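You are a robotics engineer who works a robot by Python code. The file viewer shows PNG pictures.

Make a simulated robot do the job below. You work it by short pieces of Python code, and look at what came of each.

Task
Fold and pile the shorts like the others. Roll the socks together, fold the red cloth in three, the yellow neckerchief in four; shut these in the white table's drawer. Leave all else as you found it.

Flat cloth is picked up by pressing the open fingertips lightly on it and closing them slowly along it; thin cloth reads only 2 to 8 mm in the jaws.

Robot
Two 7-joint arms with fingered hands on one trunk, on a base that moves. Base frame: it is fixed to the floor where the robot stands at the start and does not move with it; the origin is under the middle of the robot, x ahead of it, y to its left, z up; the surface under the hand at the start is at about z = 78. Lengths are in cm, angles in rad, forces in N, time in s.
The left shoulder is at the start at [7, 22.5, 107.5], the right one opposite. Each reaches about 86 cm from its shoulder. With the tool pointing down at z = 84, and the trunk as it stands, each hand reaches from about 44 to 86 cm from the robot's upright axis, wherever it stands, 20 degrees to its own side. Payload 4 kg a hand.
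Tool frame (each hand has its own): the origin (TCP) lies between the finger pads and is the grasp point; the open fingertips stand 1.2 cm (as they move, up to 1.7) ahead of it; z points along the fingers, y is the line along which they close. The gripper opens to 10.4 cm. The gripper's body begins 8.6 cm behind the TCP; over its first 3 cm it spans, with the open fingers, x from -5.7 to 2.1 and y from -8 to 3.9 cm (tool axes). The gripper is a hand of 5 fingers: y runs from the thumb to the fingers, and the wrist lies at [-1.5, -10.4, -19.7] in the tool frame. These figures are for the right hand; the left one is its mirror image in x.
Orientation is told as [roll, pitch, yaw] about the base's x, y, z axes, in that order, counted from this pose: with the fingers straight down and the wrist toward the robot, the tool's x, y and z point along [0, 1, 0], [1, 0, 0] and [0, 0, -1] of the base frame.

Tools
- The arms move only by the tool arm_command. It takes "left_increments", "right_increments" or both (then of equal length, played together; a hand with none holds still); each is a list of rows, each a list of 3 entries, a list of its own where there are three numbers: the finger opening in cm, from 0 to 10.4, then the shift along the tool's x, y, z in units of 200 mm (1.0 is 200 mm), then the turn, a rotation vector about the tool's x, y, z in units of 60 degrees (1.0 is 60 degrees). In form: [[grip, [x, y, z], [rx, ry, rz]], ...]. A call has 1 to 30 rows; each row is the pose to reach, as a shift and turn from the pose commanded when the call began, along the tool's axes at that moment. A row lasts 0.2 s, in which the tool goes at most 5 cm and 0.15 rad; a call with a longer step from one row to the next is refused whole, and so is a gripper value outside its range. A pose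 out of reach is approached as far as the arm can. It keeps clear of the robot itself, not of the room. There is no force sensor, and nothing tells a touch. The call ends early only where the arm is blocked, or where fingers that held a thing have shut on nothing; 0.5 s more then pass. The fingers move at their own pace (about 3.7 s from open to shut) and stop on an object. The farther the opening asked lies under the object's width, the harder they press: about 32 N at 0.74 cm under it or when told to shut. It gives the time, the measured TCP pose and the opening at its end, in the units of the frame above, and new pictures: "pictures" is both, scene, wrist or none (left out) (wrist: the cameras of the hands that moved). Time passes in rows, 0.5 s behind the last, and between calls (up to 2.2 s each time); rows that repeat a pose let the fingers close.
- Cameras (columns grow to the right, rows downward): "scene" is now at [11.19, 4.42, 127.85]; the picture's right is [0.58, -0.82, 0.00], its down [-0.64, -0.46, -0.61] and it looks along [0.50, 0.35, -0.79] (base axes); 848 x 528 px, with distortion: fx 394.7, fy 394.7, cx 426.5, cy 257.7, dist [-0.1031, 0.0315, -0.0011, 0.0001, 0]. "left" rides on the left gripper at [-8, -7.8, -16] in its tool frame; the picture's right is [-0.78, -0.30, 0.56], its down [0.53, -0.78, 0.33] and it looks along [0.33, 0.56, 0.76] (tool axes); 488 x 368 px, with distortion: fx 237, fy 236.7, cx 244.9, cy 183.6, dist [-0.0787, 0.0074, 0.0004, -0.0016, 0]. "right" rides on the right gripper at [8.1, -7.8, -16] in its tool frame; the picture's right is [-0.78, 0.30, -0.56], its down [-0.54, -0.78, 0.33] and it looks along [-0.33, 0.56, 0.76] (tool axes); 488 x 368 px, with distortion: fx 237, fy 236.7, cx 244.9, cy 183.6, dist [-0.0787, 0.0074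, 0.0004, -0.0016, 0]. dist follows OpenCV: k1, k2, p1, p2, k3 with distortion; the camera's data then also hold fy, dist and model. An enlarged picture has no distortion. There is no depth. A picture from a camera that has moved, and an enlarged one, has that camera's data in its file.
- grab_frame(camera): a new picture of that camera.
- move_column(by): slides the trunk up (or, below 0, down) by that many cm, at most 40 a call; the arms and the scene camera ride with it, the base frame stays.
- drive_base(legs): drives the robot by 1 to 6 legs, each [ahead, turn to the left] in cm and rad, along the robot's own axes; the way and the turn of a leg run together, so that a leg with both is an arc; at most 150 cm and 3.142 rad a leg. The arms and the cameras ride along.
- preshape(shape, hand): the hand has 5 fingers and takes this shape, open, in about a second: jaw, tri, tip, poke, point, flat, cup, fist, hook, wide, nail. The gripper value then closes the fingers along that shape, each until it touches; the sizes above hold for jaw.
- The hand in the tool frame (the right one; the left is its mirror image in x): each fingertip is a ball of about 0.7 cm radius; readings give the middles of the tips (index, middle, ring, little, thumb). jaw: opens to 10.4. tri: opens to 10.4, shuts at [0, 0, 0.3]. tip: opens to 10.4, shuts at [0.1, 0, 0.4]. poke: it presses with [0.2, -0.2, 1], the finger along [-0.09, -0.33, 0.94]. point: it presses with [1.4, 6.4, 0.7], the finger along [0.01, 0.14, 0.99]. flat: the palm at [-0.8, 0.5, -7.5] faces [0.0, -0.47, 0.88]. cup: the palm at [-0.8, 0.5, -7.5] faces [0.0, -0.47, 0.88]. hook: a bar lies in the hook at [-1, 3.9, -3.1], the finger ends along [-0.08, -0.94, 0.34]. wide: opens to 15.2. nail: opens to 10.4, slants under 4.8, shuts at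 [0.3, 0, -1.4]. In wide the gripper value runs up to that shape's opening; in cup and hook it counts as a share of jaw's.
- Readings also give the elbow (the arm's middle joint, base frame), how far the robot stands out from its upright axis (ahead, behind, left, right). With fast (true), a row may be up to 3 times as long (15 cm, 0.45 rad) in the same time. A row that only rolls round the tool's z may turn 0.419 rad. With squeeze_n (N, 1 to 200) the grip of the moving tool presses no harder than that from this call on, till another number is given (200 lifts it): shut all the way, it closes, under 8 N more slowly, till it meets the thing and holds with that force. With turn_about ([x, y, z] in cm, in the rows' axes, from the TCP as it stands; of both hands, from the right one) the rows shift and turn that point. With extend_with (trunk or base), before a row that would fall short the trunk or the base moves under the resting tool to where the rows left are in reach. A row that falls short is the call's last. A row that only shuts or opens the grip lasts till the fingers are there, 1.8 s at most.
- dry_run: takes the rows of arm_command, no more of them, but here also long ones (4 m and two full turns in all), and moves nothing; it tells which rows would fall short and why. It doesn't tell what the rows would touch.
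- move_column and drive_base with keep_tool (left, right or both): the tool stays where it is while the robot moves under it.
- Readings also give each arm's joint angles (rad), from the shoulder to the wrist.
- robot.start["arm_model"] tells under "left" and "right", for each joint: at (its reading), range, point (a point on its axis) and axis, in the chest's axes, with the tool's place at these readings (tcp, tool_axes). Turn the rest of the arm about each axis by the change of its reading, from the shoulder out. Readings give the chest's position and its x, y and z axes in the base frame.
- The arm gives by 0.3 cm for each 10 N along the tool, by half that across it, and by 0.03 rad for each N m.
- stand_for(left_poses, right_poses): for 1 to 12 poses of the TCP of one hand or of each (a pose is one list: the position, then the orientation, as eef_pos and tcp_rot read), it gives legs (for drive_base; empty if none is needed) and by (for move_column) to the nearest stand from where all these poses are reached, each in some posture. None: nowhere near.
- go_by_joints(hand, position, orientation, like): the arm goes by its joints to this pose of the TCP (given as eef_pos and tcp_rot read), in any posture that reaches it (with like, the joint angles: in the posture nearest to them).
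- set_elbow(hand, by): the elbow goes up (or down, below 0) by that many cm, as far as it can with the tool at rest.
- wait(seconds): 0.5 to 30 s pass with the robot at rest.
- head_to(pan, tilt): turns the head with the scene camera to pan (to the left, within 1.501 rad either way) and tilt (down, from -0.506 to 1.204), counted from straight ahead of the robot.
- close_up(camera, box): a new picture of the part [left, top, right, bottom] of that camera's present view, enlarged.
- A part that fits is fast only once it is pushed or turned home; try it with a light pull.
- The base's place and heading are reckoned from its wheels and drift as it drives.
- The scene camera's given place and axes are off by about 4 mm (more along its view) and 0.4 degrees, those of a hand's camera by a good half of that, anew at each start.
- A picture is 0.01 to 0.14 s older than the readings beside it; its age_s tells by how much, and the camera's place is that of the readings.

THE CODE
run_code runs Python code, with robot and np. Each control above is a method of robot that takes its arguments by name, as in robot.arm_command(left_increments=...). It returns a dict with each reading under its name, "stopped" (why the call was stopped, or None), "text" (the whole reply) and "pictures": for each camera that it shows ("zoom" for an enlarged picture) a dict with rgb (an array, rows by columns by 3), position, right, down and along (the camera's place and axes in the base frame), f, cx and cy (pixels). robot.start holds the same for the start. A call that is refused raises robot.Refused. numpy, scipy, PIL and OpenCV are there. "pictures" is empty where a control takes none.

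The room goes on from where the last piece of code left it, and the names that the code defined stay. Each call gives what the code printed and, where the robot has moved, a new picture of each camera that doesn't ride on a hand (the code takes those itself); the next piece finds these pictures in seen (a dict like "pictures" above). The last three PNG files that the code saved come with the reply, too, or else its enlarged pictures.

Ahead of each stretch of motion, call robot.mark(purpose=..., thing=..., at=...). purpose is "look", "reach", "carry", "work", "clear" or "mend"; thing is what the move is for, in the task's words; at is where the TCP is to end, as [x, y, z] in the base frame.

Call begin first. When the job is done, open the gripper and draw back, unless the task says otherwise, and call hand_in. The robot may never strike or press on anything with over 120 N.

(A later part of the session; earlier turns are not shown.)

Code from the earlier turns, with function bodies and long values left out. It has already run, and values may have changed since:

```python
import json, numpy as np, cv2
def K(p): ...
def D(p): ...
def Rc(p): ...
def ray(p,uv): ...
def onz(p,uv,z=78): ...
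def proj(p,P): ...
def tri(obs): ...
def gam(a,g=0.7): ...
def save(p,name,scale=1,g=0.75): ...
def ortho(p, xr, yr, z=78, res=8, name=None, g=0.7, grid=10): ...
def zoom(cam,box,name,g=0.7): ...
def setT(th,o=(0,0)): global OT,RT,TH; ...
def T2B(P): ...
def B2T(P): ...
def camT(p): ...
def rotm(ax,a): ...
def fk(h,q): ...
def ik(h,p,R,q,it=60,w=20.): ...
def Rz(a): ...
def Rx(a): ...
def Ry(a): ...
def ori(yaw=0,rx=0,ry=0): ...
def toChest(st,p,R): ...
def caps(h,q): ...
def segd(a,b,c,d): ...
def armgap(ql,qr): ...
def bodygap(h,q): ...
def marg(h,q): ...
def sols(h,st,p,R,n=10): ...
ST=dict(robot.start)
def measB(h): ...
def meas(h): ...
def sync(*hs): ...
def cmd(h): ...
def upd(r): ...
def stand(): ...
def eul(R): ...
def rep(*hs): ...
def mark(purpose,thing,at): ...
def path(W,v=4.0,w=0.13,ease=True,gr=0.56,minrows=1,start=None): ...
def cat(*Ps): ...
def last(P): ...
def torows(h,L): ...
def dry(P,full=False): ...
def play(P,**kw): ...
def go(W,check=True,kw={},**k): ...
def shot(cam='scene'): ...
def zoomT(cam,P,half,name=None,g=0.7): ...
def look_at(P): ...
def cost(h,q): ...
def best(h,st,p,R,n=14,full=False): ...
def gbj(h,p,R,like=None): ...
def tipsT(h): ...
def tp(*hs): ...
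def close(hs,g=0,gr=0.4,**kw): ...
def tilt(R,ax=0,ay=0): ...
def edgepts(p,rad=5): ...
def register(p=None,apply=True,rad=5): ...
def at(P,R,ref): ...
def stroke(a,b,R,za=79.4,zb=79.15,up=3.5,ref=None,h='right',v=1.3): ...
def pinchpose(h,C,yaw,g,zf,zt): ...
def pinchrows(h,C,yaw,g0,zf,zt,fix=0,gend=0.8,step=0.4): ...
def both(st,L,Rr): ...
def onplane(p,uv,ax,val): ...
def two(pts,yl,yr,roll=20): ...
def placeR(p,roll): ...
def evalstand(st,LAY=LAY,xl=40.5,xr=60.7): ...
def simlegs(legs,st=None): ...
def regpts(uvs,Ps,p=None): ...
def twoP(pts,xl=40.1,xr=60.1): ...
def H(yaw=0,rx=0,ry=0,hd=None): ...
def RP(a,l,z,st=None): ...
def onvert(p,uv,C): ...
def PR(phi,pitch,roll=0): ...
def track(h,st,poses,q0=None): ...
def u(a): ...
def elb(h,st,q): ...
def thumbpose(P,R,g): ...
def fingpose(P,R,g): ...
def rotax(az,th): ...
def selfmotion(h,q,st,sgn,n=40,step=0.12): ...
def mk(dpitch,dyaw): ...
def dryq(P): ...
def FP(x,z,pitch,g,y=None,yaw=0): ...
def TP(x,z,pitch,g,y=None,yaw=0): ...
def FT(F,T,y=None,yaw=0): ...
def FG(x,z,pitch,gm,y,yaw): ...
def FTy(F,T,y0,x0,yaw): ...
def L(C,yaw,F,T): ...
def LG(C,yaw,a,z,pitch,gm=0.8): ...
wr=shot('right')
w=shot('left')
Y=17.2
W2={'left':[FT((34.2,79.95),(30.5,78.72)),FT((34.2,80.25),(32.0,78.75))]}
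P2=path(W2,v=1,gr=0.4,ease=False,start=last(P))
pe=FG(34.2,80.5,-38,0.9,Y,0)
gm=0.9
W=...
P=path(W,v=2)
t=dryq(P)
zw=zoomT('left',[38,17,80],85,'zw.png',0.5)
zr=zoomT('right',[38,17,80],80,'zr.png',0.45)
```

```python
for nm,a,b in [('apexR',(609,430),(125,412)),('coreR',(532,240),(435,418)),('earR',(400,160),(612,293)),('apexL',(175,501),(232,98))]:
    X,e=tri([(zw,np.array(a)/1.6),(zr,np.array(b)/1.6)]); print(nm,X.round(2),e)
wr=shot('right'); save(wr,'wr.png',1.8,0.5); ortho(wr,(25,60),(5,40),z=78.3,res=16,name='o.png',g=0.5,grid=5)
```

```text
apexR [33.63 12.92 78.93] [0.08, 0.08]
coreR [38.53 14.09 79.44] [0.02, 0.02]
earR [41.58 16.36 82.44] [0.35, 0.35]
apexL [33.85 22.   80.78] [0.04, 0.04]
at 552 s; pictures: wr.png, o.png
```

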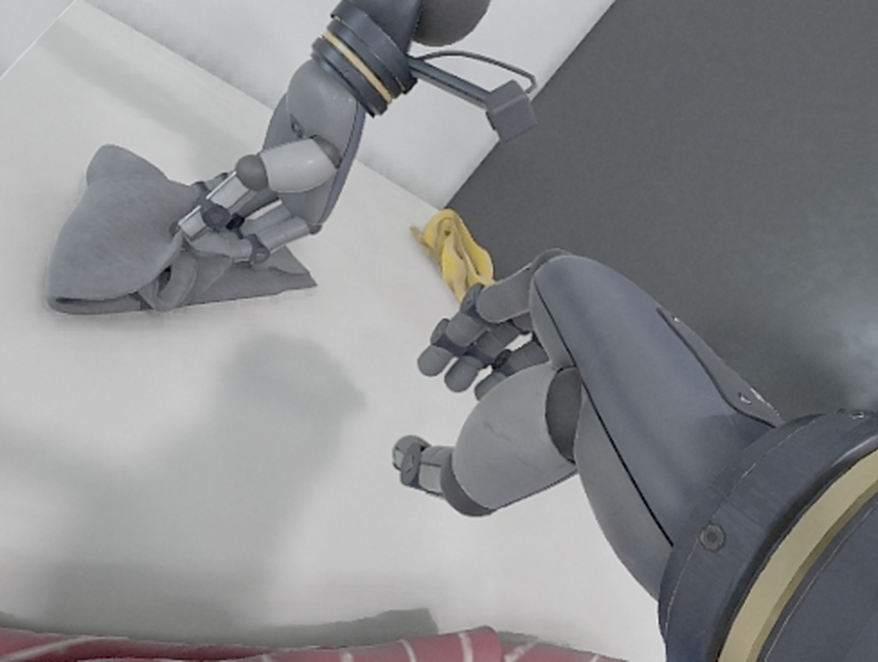

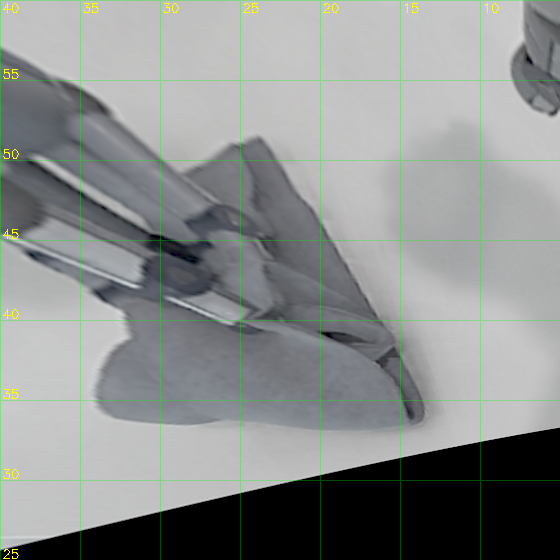

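```python
gm=0.6
W={'left':[FG(38.8,83.3,48,gm,18.9,24),FG(36.2,83.2,48,gm,17.8,20),FG(36.0,80.0,48,gm,17.8,20)]}
P=path(W,v=1.5); t=dryq(P); print(t); assert 'every row' in t
play(P); rep('left'); print(tipsT('left').round(2))
zw=zoomT('left',[35,17,80],85,'zw.png',0.5); zr=zoomT('right',[35,17,80],85,'zr.png',0.45); z=zoomT('scene',[38,19,80],80,'z.png',0.5)
```

```text
every row is in reach
left at [35.71 17.68 81.04] yaw,rx,ry [ 13.8 -14.8  46.4] err [0.04 0.   0.02] 0.004 gap 0.43 q [1.09, 0.28, -1.3, 1.43, 1.26, -1.73, 1.01]
stand (np.float64(-3.54), np.float64(-3.04), np.float64(24.48), np.float64(115.86)) t 554.3
[[36.22 17.24 80.02]
 [35.86 19.05 79.85]
 [35.13 20.38 80.46]
 [35.51 22.15 81.37]
 [35.44 17.96 81.28]]
at 555 s; pictures: scene, zw.png, zr.png, z.png
```

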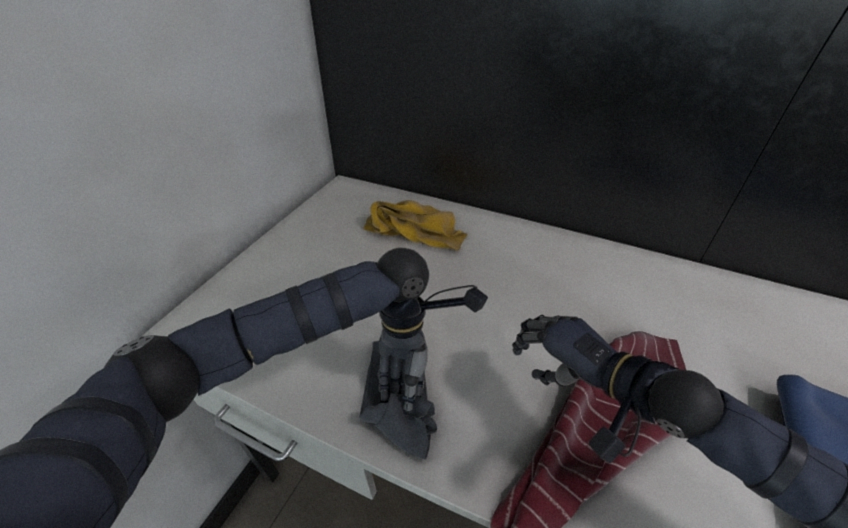

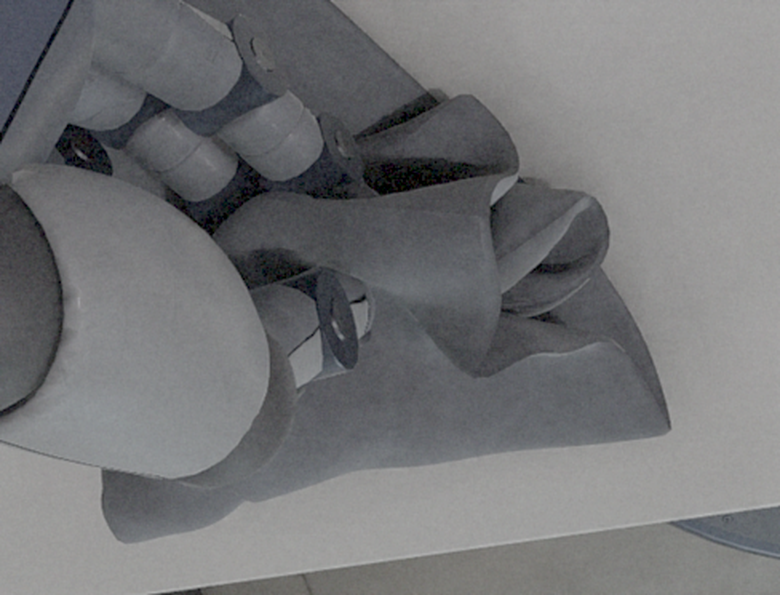

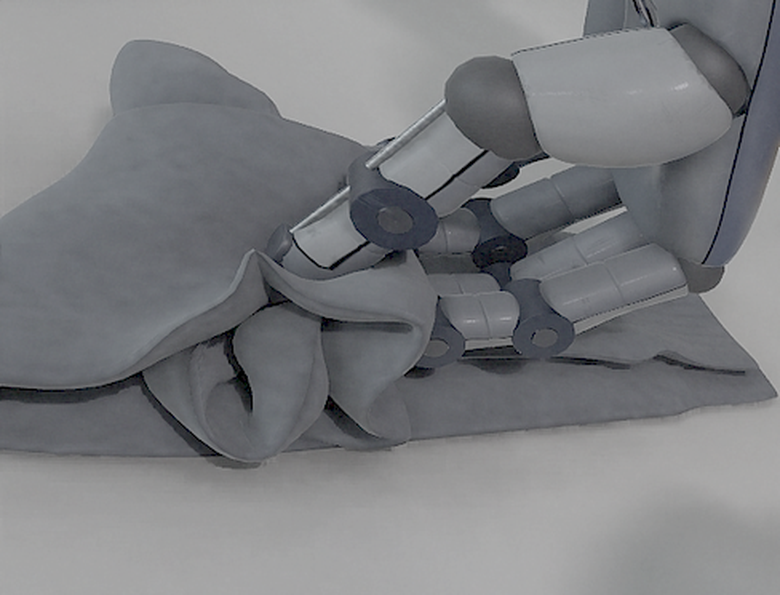

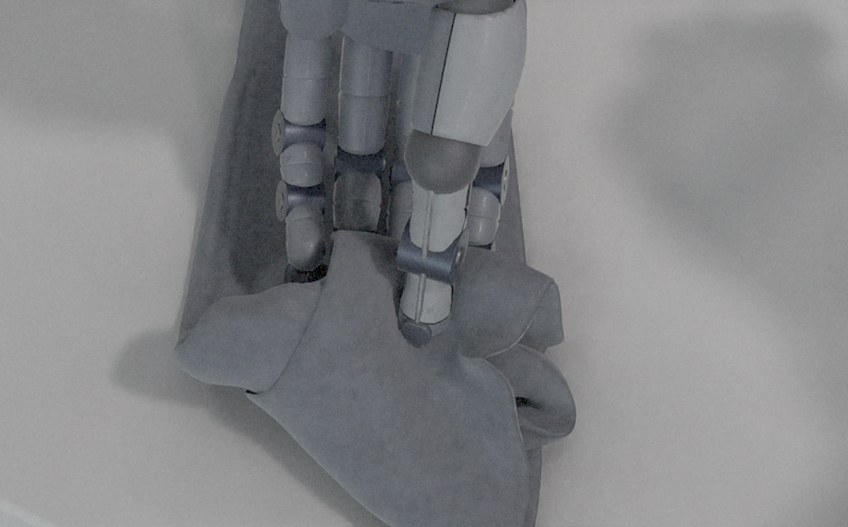

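```python
gm=0.6
W={'left':[FG(35.2,83.6,30,gm,17.6,20),FG(35.2,82.6,36,gm,17.6,20),FG(36.8,81.2,46,gm,18.2,22),FG(39.0,79.9,50,gm,19.1,24)]}
P=path(W,v=1.5); t=dryq(P); print(t); assert 'every row' in t
play(P); rep('left'); print(tipsT('left').round(2))
zw=zoomT('left',[37,17,80],85,'zw.png',0.5); zr=zoomT('right',[37,17,80],85,'zr.png',0.45); z=zoomT('scene',[38,19,80],80,'z.png',0.5)
```

```text
every row is in reach
left at [38.72 18.98 80.96] yaw,rx,ry [ 15.8 -18.1  47.3] err [0.02 0.01 0.02] 0.004 gap 0.39 q [1.11, 0.23, -1.27, 1.25, 1.27, -1.72, 0.95]
stand (np.float64(-3.55), np.float64(-3.05), np.float64(24.48), np.float64(115.86)) t 556.8
[[39.24 18.56 79.93]
 [38.69 20.28 79.7 ]
 [37.86 21.69 80.36]
 [38.22 23.35 81.26]
 [38.44 19.25 81.2 ]]
at 557 s; pictures: scene, zw.png, zr.png, z.png
```

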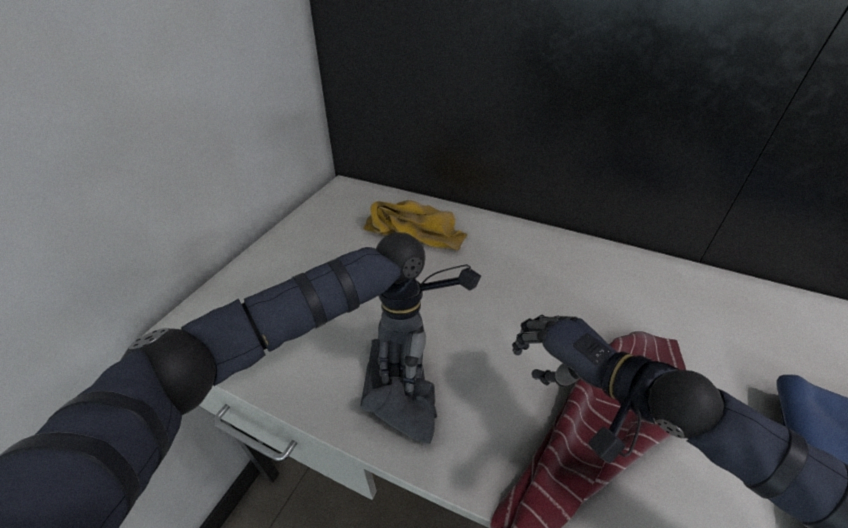

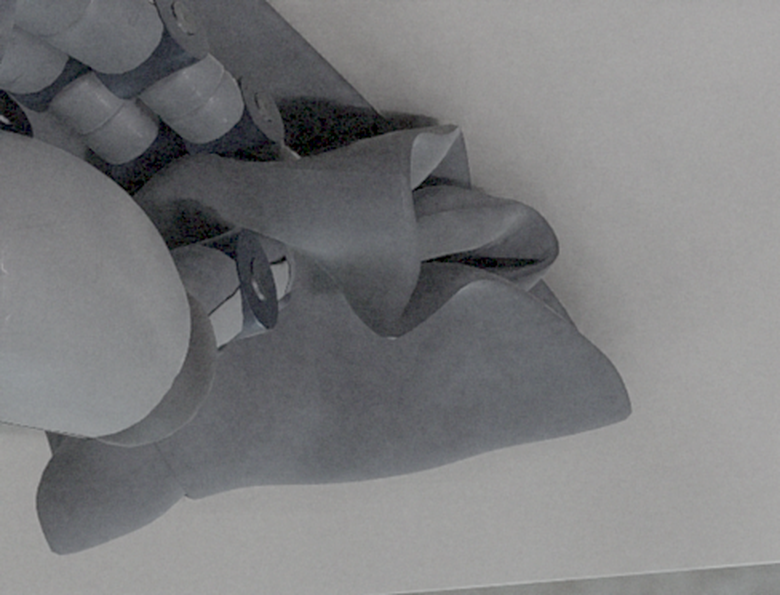

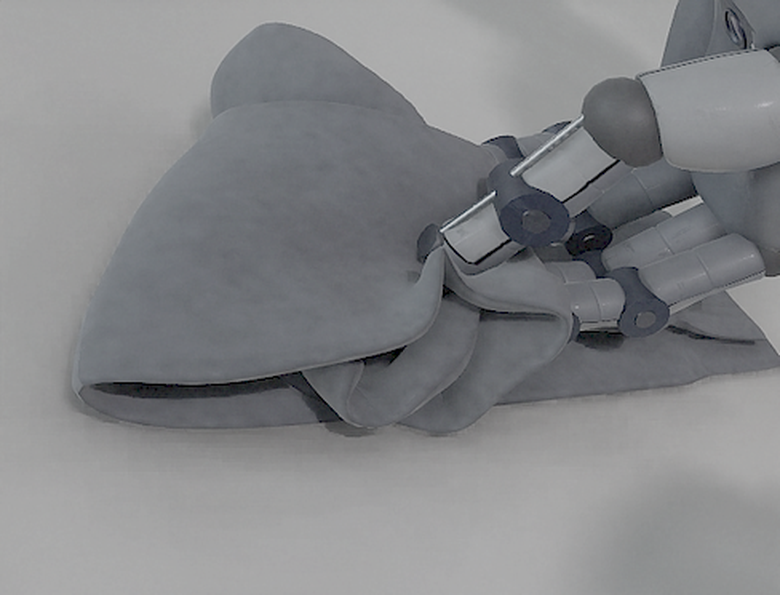

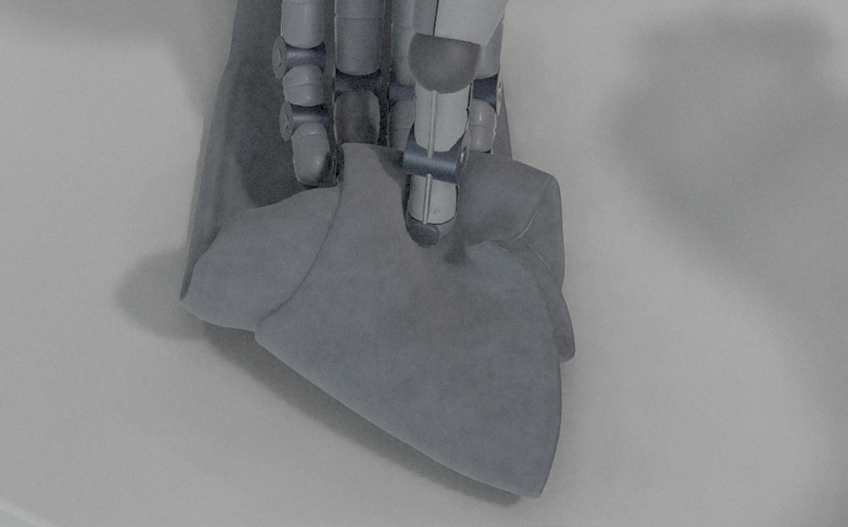

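```python
C=np.array([39.0,19.2]); yw=24
W={'left':[L(C,yw,(1.4,79.9),(-1.3,81.3)),L(C,yw,(3.6,80.2),(-1.4,80.7)),L(C,yw,(4.0,83.5),(-1.7,81.0)),L(C,yw,(1.6,85),(-5.2,84.0)),L(C,yw,(0.0,83.5),(-8.2,81.8))]}
P=path(W,v=1.6,ease=False); t=dryq(P); print(t); assert 'every row' in t
play(P); rep('left')
zw=zoomT('left',[37,17,80],95,'zw.png',0.5); zr=zoomT('right',[37,17,80],85,'zr.png',0.45); z=zoomT('scene',[38,19,80],80,'z.png',0.5)
```

```text
every row is in reach
left at [35.23 17.54 83.  ] yaw,rx,ry [ 23.6   4.8 -10.7] err [ 0.03  0.04 -0.07] 0.002 gap 6.75 q [1.0, 0.45, -1.61, 2.19, 0.14, -1.72, 1.62]
stand (np.float64(-3.54), np.float64(-3.03), np.float64(24.48), np.float64(115.89)) t 561.1
at 561 s; pictures: scene, zw.png, zr.png, z.png
```

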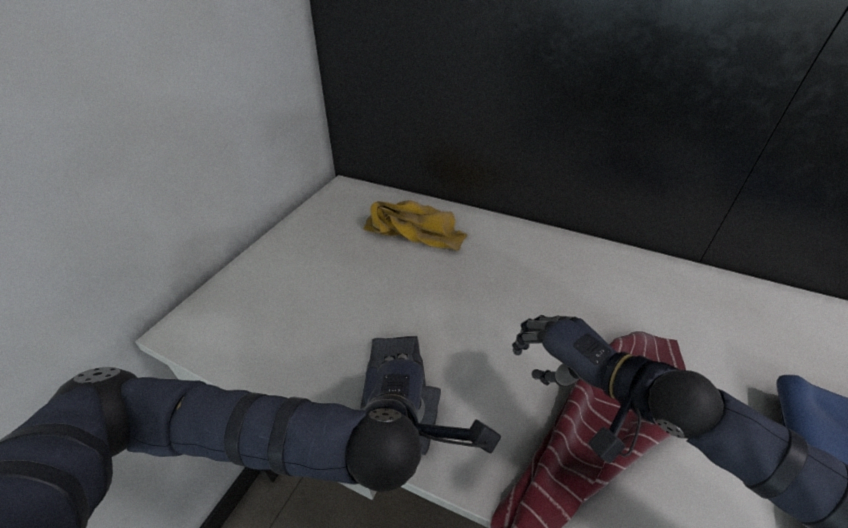

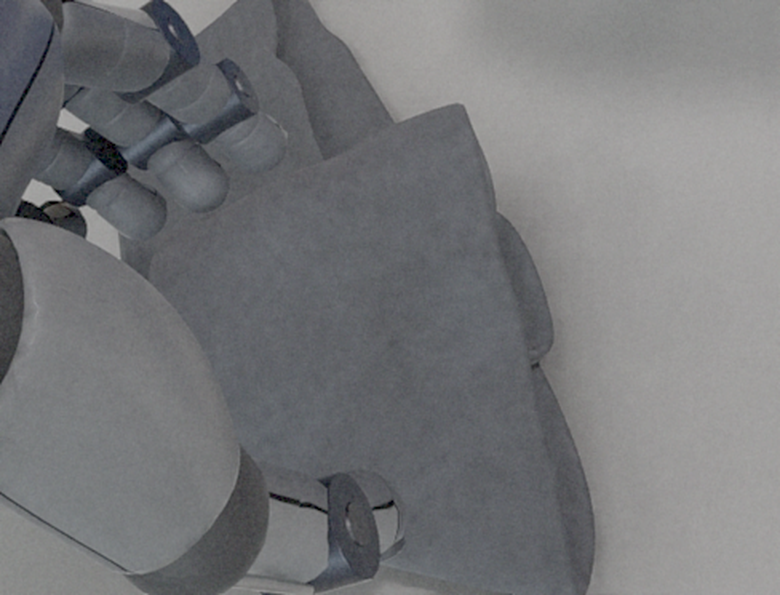

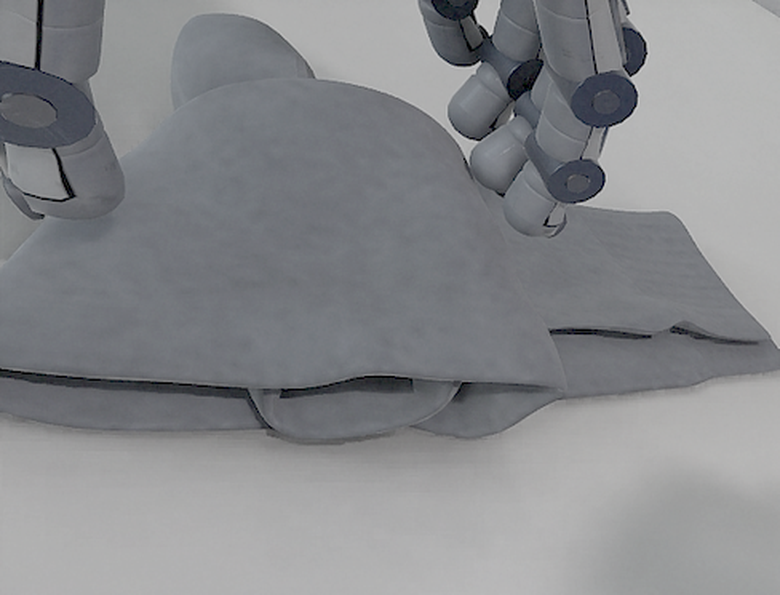

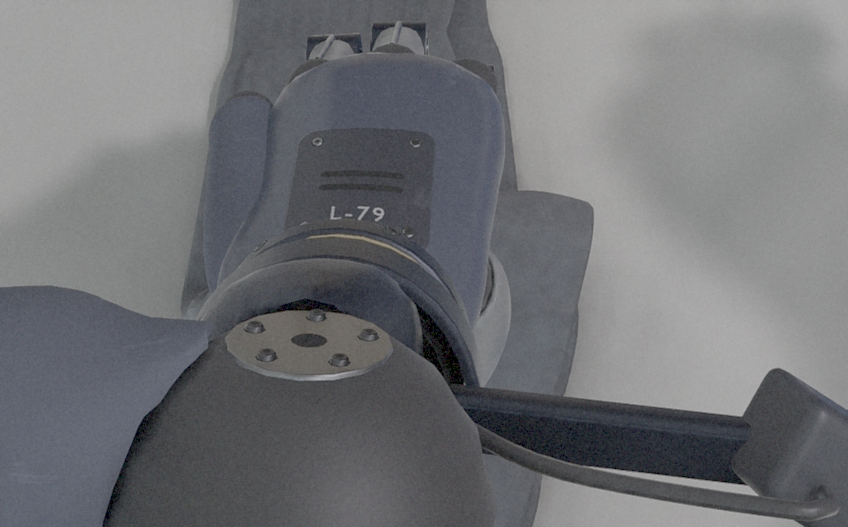

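```python
X,e=tri([(zw,np.array((460,103))/1.6),(zr,np.array((565,388))/1.6)]); print('frontR',X.round(2),e)
print('front',onz(zw,np.array([(460,103),(320,162),(160,255)])/1.6,80.5).round(1))
w=shot('left'); ortho(w,(25,55),(5,35),z=79.3,res=20,name='o.png',g=0.45,grid=5)
wr=shot('right'); ortho(wr,(25,55),(5,35),z=79,res=20,name='o2.png',g=0.45,grid=5); print(tipsT('left').round(1))
```

```text
frontR [40.69 14.53 81.27] [0.14, 0.14]
front [[41.5 15.  80.5]
 [40.7 19.  80.5]
 [38.9 24.3 80.5]]
[[39.3 18.7 83.5]
 [38.5 20.2 83.4]
 [37.9 21.7 83.8]
 [37.  22.9 85. ]
 [31.5 15.9 81.8]]
at 561 s; pictures: o.png, o2.png
```

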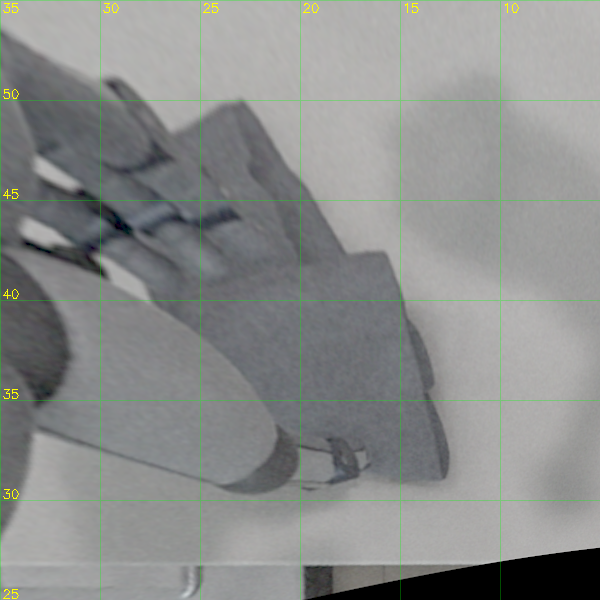

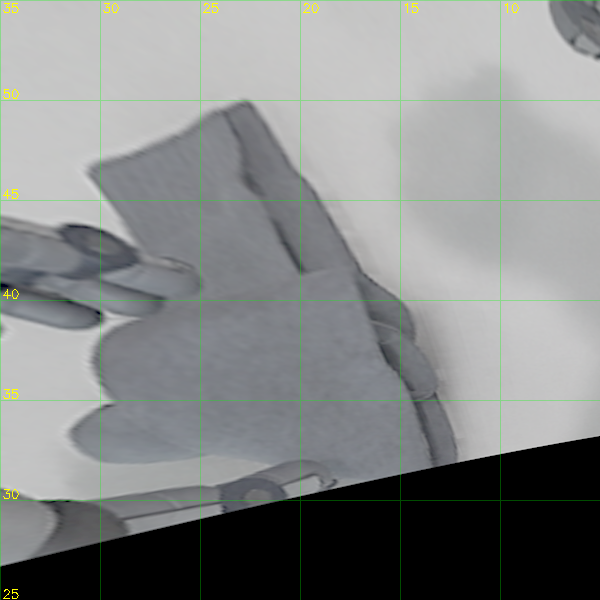

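```python
C=np.array([38.4,19.2]); yw=20
W={'left':[L(C,yw,(0,81.5),(-9.0,80.0)),L(C,yw,(0,80.05),(-9.0,78.72))]}
P=path(W,v=1.4,ease=False)
W2={'left':[L(C,yw,(0,80.05),(-4.0,78.72)),L(C,yw,(0,80.4),(-2.4,78.75))]}
P2=path(W2,v=1,gr=0.42,ease=False,start=last(P))
pe=LG(C,yw,0,80.6,-38,1.1)
PP=cat(P,P2,{'left':[pe]*4}); t=dryq(PP); print(t); assert 'every row' in t
mark('reach','socks',pe[0]); play(PP); rep('left'); tp('left')
zw=zoomT('left',[37,17,80],85,'zw.png',0.5); zr=zoomT('right',[37,17,80],85,'zr.png',0.45)
```

```text
every row is in reach
left at [37.27 18.77 80.08] yaw,rx,ry [ 16.   12.  -36.2] err [ 0.04 -0.   -0.08] 0.003 gap 1.52 q [0.88, 0.48, -1.85, 2.05, -0.56, -1.61, 1.77]
stand (np.float64(-3.52), np.float64(-3.05), np.float64(24.48), np.float64(115.83)) t 566.0
left tips [[-0.33, 1.84, 0.35], [1.25, 1.71, 0.37], [2.75, 1.24, 0.17], [4.32, 1.28, -1.18], [-0.21, -0.39, -0.05]] low z [80.23 80.14 80.   81.09 79.18]
at 566 s; pictures: scene, zw.png, zr.png
```

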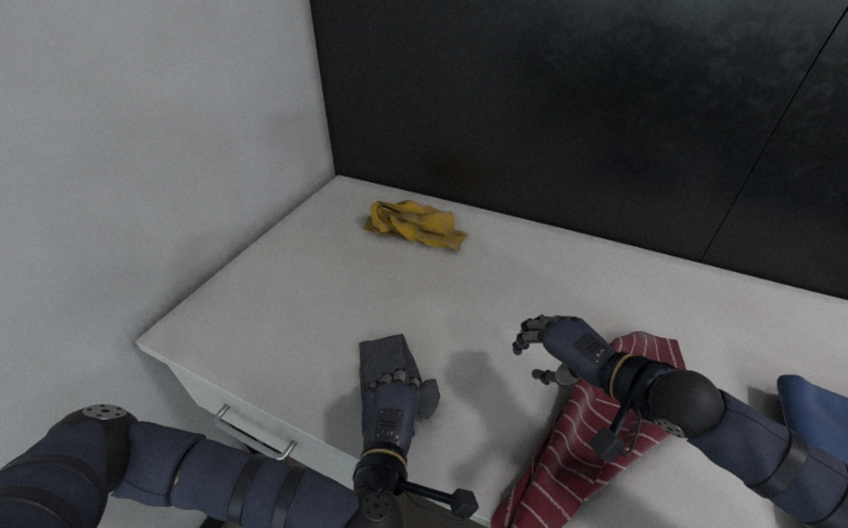

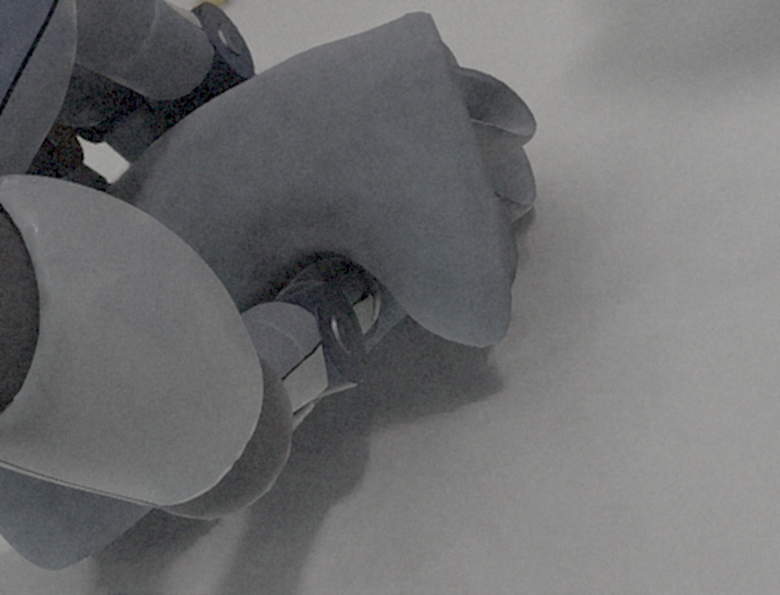

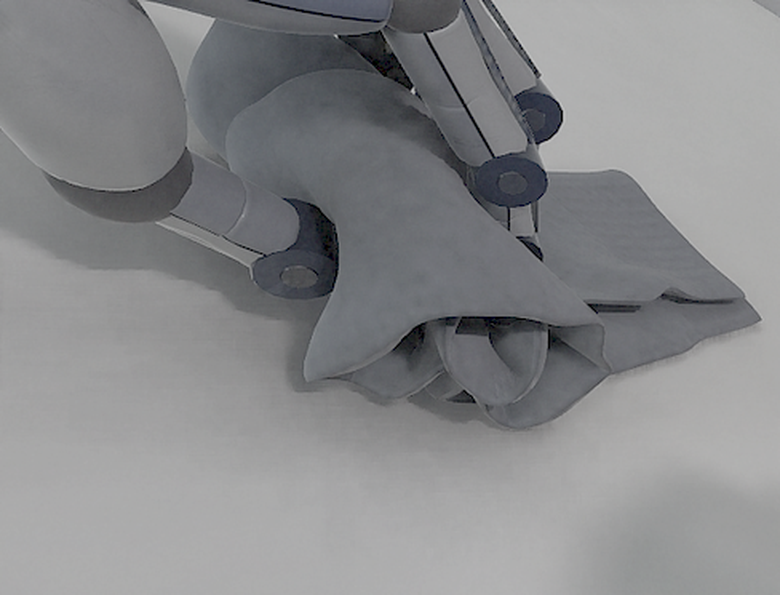

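```python
gm=1.1
W={'left':[FG(38.3,83.0,-25,gm,19.3,22),FG(39.2,84.4,5,gm,20.1,28),FG(41.0,83.0,32,gm,21.5,34),FG(43.6,80.1,50,gm,23.5,38)]}
P=path(W,v=2); t=dryq(P); print(t,len(P['left'])); assert 'every row' in t
mark('work','socks',W['left'][-1][0]); play(P); rep('left'); print(tipsT('left').round(2))
zw=zoomT('left',[41,21,80],85,'zw.png',0.5); zr=zoomT('right',[41,21,80],80,'zr.png',0.45); z=zoomT('scene',[42,22,80],70,'z.png',0.5)
```

```text
every row is in reach 15
left at [43.32 23.23 81.33] yaw,rx,ry [ 26.5 -28.1  43.3] err [0.09 0.02 0.  ] 0.004 gap 0.62 q [1.11, 0.19, -1.13, 1.01, 1.2, -1.73, 0.96]
stand (np.float64(-3.51), np.float64(-3.05), np.float64(24.48), np.float64(115.92)) t 570.0
[[44.06 23.27 79.99]
 [43.05 24.28 80.22]
 [41.87 25.61 80.72]
 [41.79 27.48 81.53]
 [43.23 22.47 81.73]]
at 570 s; pictures: scene, zw.png, zr.png, z.png
```

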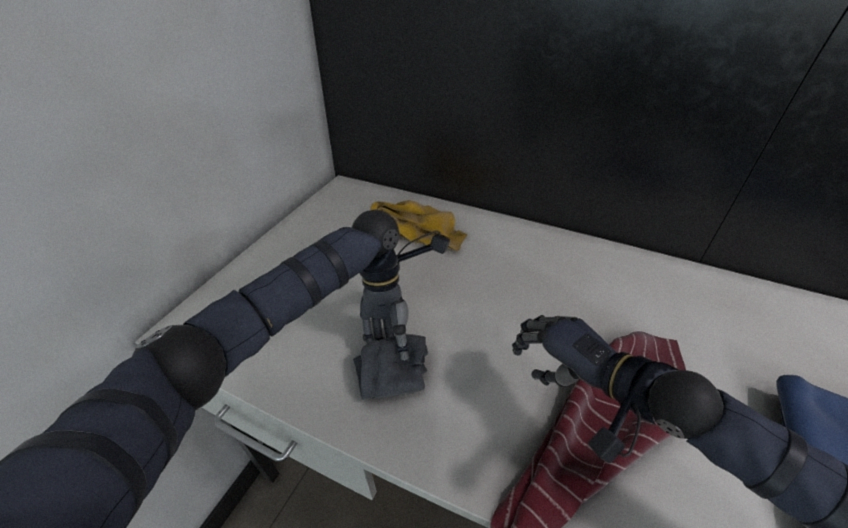

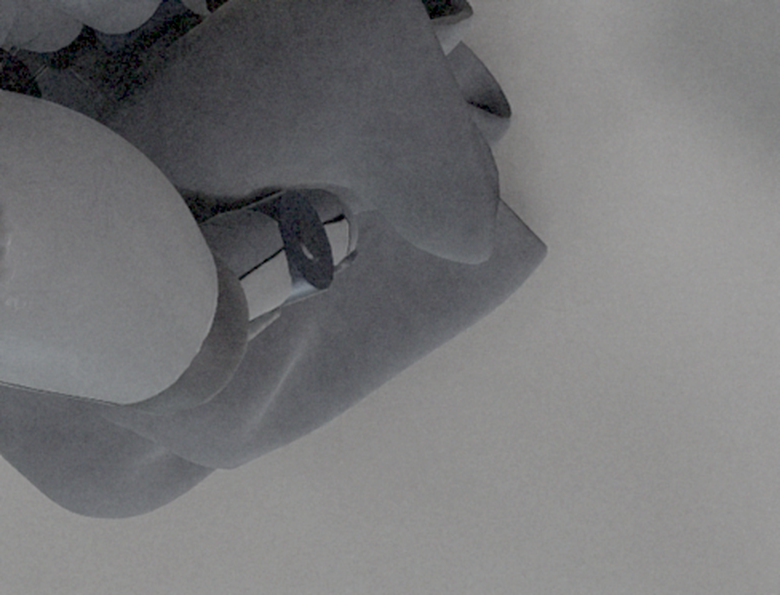

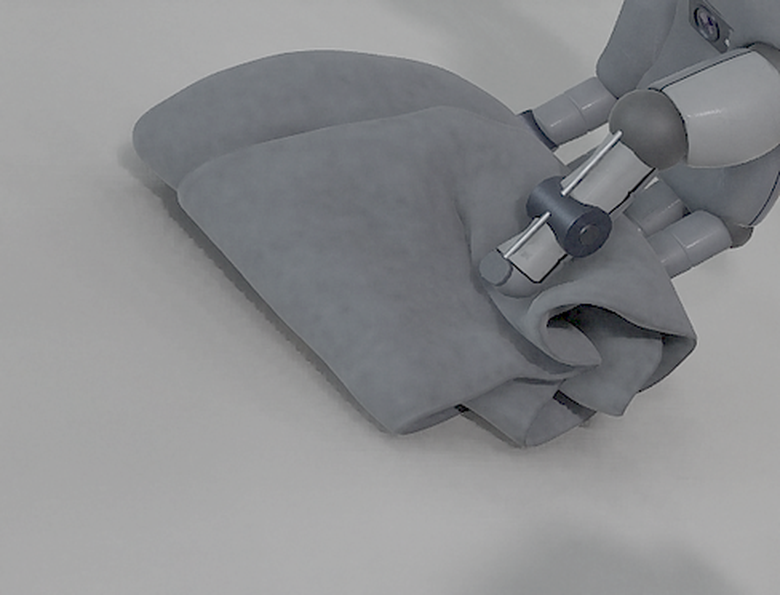

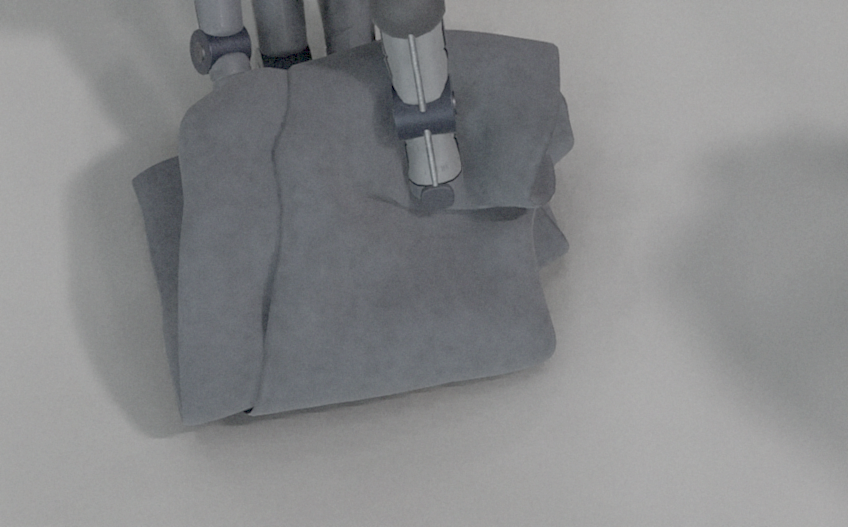

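```python
C=np.array([43.6,23.5]); yw=38
W={'left':[L(C,yw,(1.6,79.8),(-1.3,81.6)),L(C,yw,(4.4,79.9),(-1.4,81.0)),L(C,yw,(5.6,82.5),(-1.6,81.2)),L(C,yw,(4.0,88),(-3.2,87.0))]}
P=path(W,v=1.6,ease=False); t=dryq(P); print(t); assert 'every row' in t
mark('clear','socks',W['left'][-1][0]); play(P); rep('left')
zw=zoomT('left',[41,21,80],85,'zw.png',0.5); zr=zoomT('right',[41,21,80],70,'zr.png',0.45); z=zoomT('scene',[42,22,80],70,'z.png',0.5)
```

```text
every row is in reach
left at [43.98 23.73 87.9 ] yaw,rx,ry [37.6  4.8 -6.4] err [ 0.09  0.   -0.02] 0.004 gap 5.81 q [1.13, 0.4, -1.39, 1.9, 0.39, -1.73, 1.55]
stand (np.float64(-3.51), np.float64(-3.05), np.float64(24.48), np.float64(115.8)) t 573.6
at 574 s; pictures: scene, zw.png, zr.png, z.png
```

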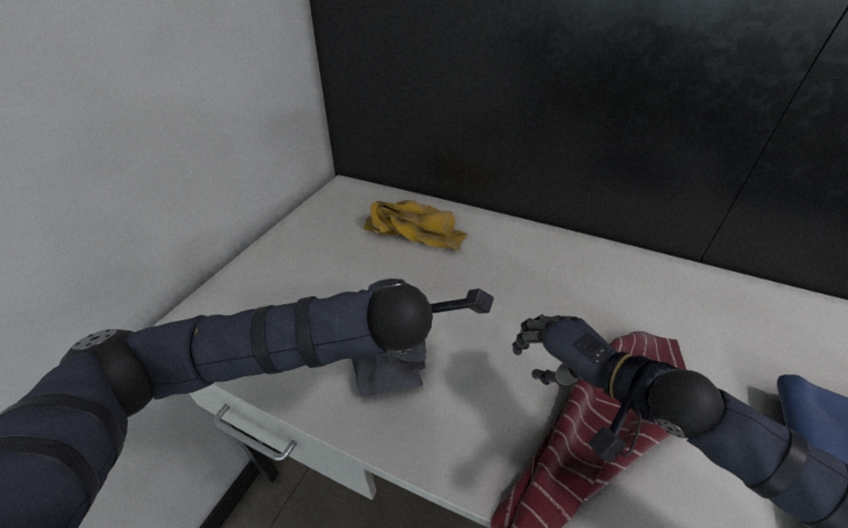

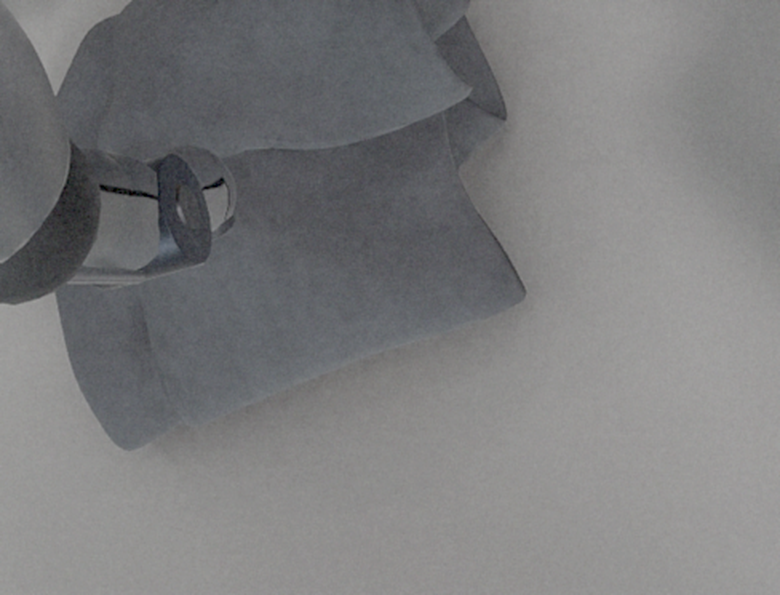

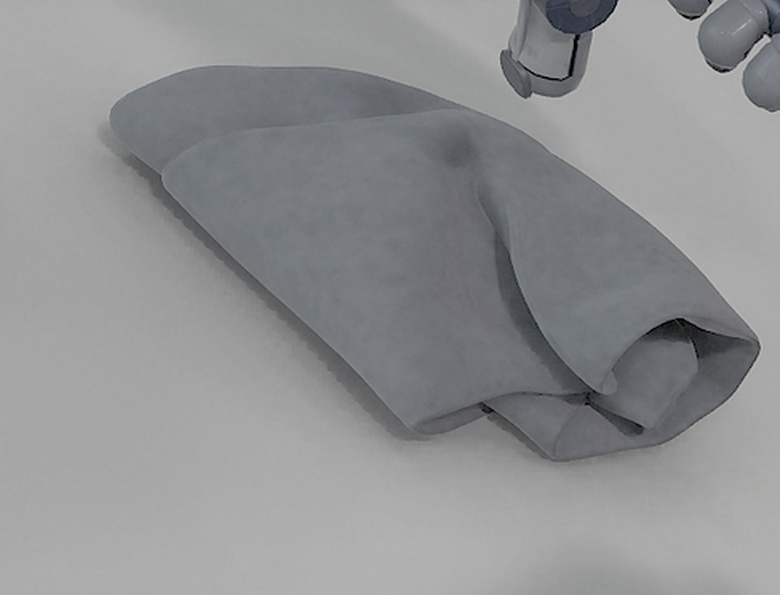

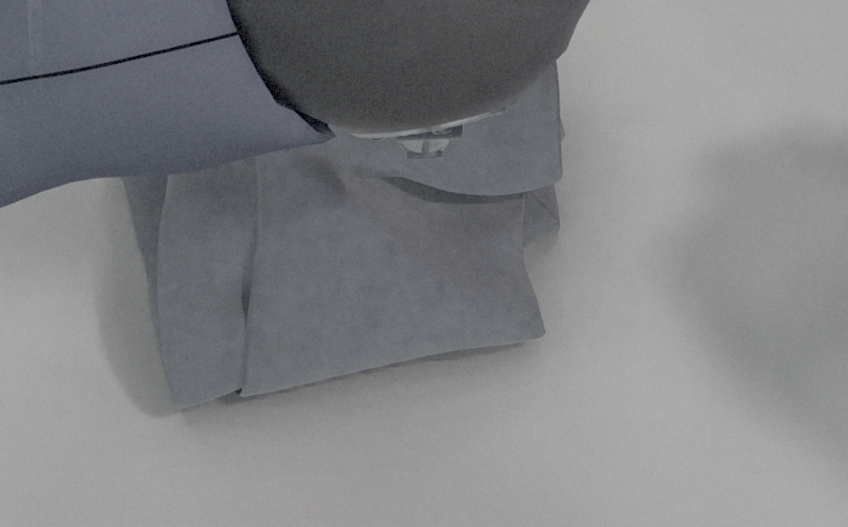

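```python
for nm,a,b in [('apexR',(525,293),(418,431)),('pleat',(470,93),(610,390)),('innerR',(505,118),(555,458)),('apexL',(128,449),(112,125))]:
    X,e=tri([(zw,np.array(a)/1.6),(zr,np.array(b)/1.6)]); print(nm,X.round(2),e)
zw=zoomT('left',[43,22,81],85,'zw.png',0.45)
w=shot('left'); ortho(w,(30,55),(10,35),z=81,res=24,name='o.png',g=0.45,grid=5)
wr=shot('right'); save(wr,'wr.png',1.8,0.5)
```

```text
apexR [41.63 18.41 78.54] [0.12, 0.12]
pleat [45.29 19.48 80.68] [0.0, 0.0]
innerR [45.26 19.61 78.03] [0.13, 0.13]
apexL [35.22 27.01 78.39] [0.07, 0.07]
at 574 s; pictures: zw.png, o.png, wr.png
```

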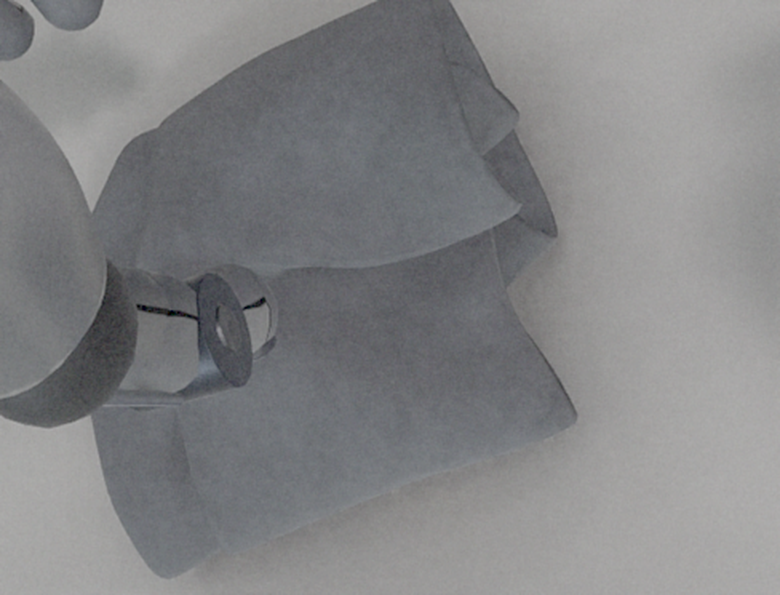

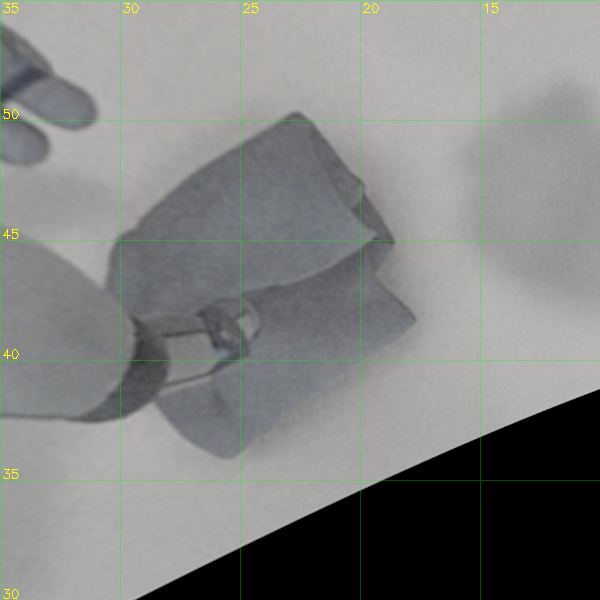

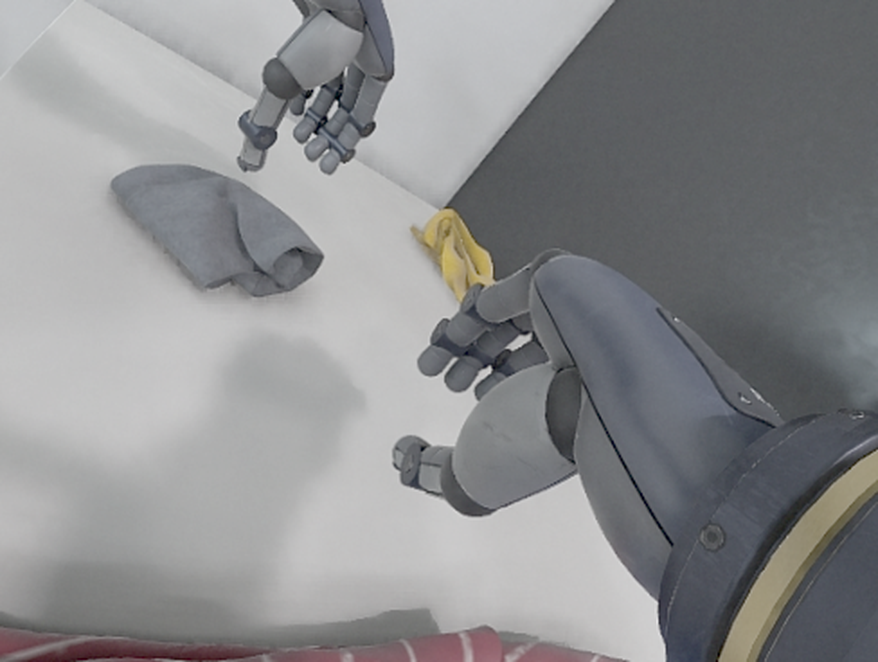

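```python
C=np.array([48.0,26.2]); yw=34
W={'left':[L(C,yw,(-1.0,83.5),(-7.4,82.6)),L(C,yw,(-1.2,80.5),(-7.4,79.7))]}
P=path(W,v=1.6,ease=False)
W2={'left':[L(C,yw,(-1.2,80.5),(-4.6,79.45)),L(C,yw,(-1.2,80.7),(-3.6,79.4))]}
P2=path(W2,v=1,gr=0.42,ease=False,start=last(P))
pe=LG(C,yw,-1.2,80.9,-32,1.1)
PP=cat(P,P2,{'left':[pe]*4}); t=dryq(PP); print(t); assert 'every row' in t
mark('reach','socks',pe[0]); play(PP); rep('left'); tp('left')
zw=zoomT('left',[45,23,80],85,'zw.png',0.5); zr=zoomT('right',[44,23,80],70,'zr.png',0.45)
```

```text
every row is in reach
left at [45.98 24.84 80.57] yaw,rx,ry [ 29.7  17.4 -27.3] err [ 0.03  0.03 -0.02] 0.003 gap 1.13 q [0.97, 0.39, -1.65, 1.78, -0.25, -1.57, 1.74]
stand (np.float64(-3.52), np.float64(-3.05), np.float64(24.48), np.float64(115.87)) t 577.7
left tips [[-0.03, 1.53, 0.4], [1.12, 1.23, 0.41], [2.82, 1.03, 0.11], [4.33, 1.06, -1.19], [-0.06, -0.42, 0.02]] low z [80.34 80.18 80.33 81.46 79.63]
at 579 s; pictures: scene, zw.png, zr.png
```

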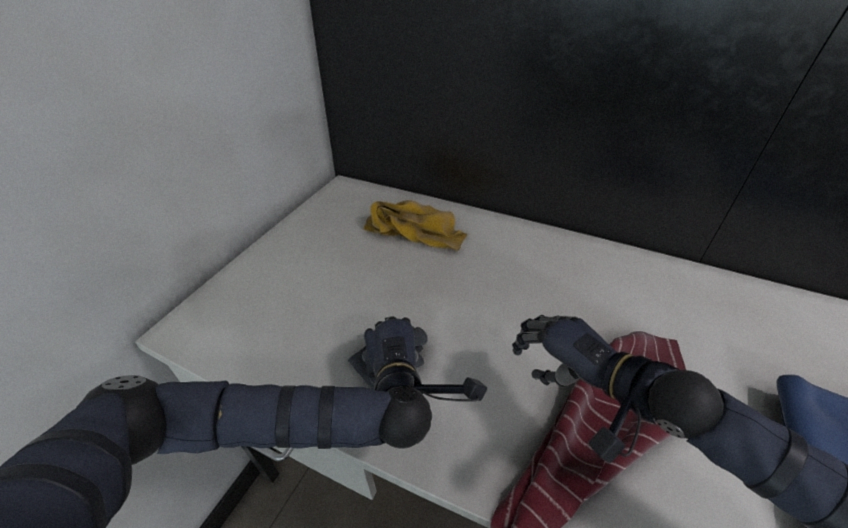

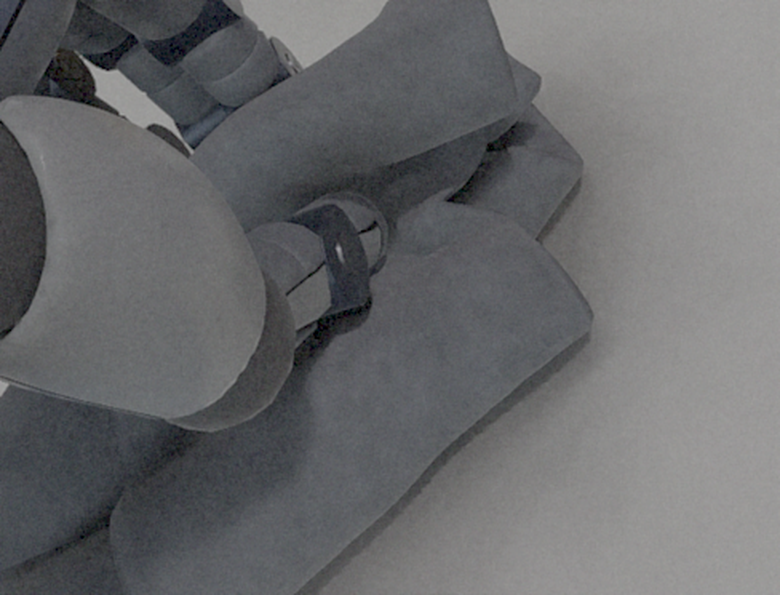

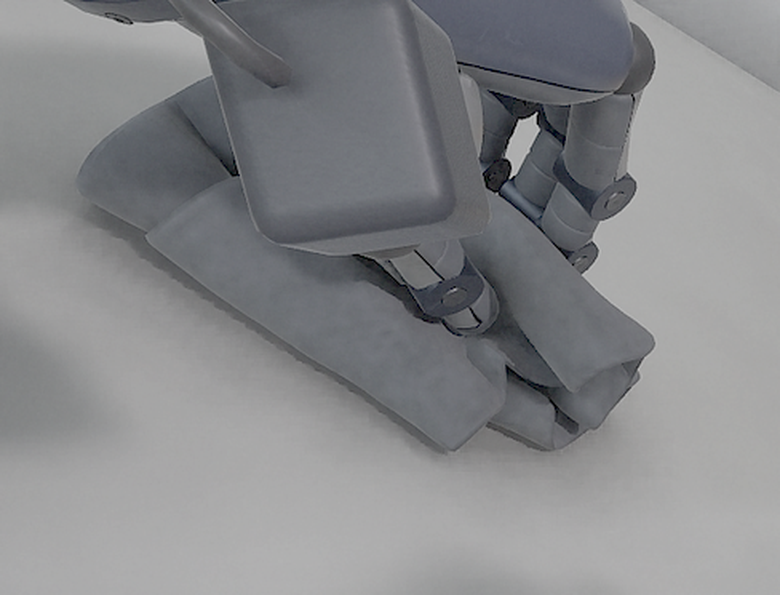

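```python
gm=1.0
W={'left':[LG(C,yw,-1.8,83.5,-20,gm),LG(C,yw,-4.5,87,15,gm),LG(C,yw,-7.5,87,40,gm)]}
P=path(W,v=2); t=dryq(P); print(t); assert 'every row' in t
mark('work','socks',W['left'][-1][0]); play(P); rep('left')
zw=zoomT('left',[41,22,84],95,'zw.png',0.5); zr=zoomT('right',[41,22,83],75,'zr.png',0.45); z=zoomT('scene',[42,22,83],70,'z.png',0.5)
```

```text
every row is in reach
left at [41.32 21.68 88.07] yaw,rx,ry [ 27.1 -21.   34.9] err [ 0.08  0.04 -0.02] 0.004 gap 0.35 q [1.15, 0.29, -1.12, 1.41, 1.16, -1.82, 1.14]
stand (np.float64(-3.5), np.float64(-3.04), np.float64(24.48), np.float64(115.8)) t 581.7
at 582 s; pictures: scene, zw.png, zr.png, z.png
```

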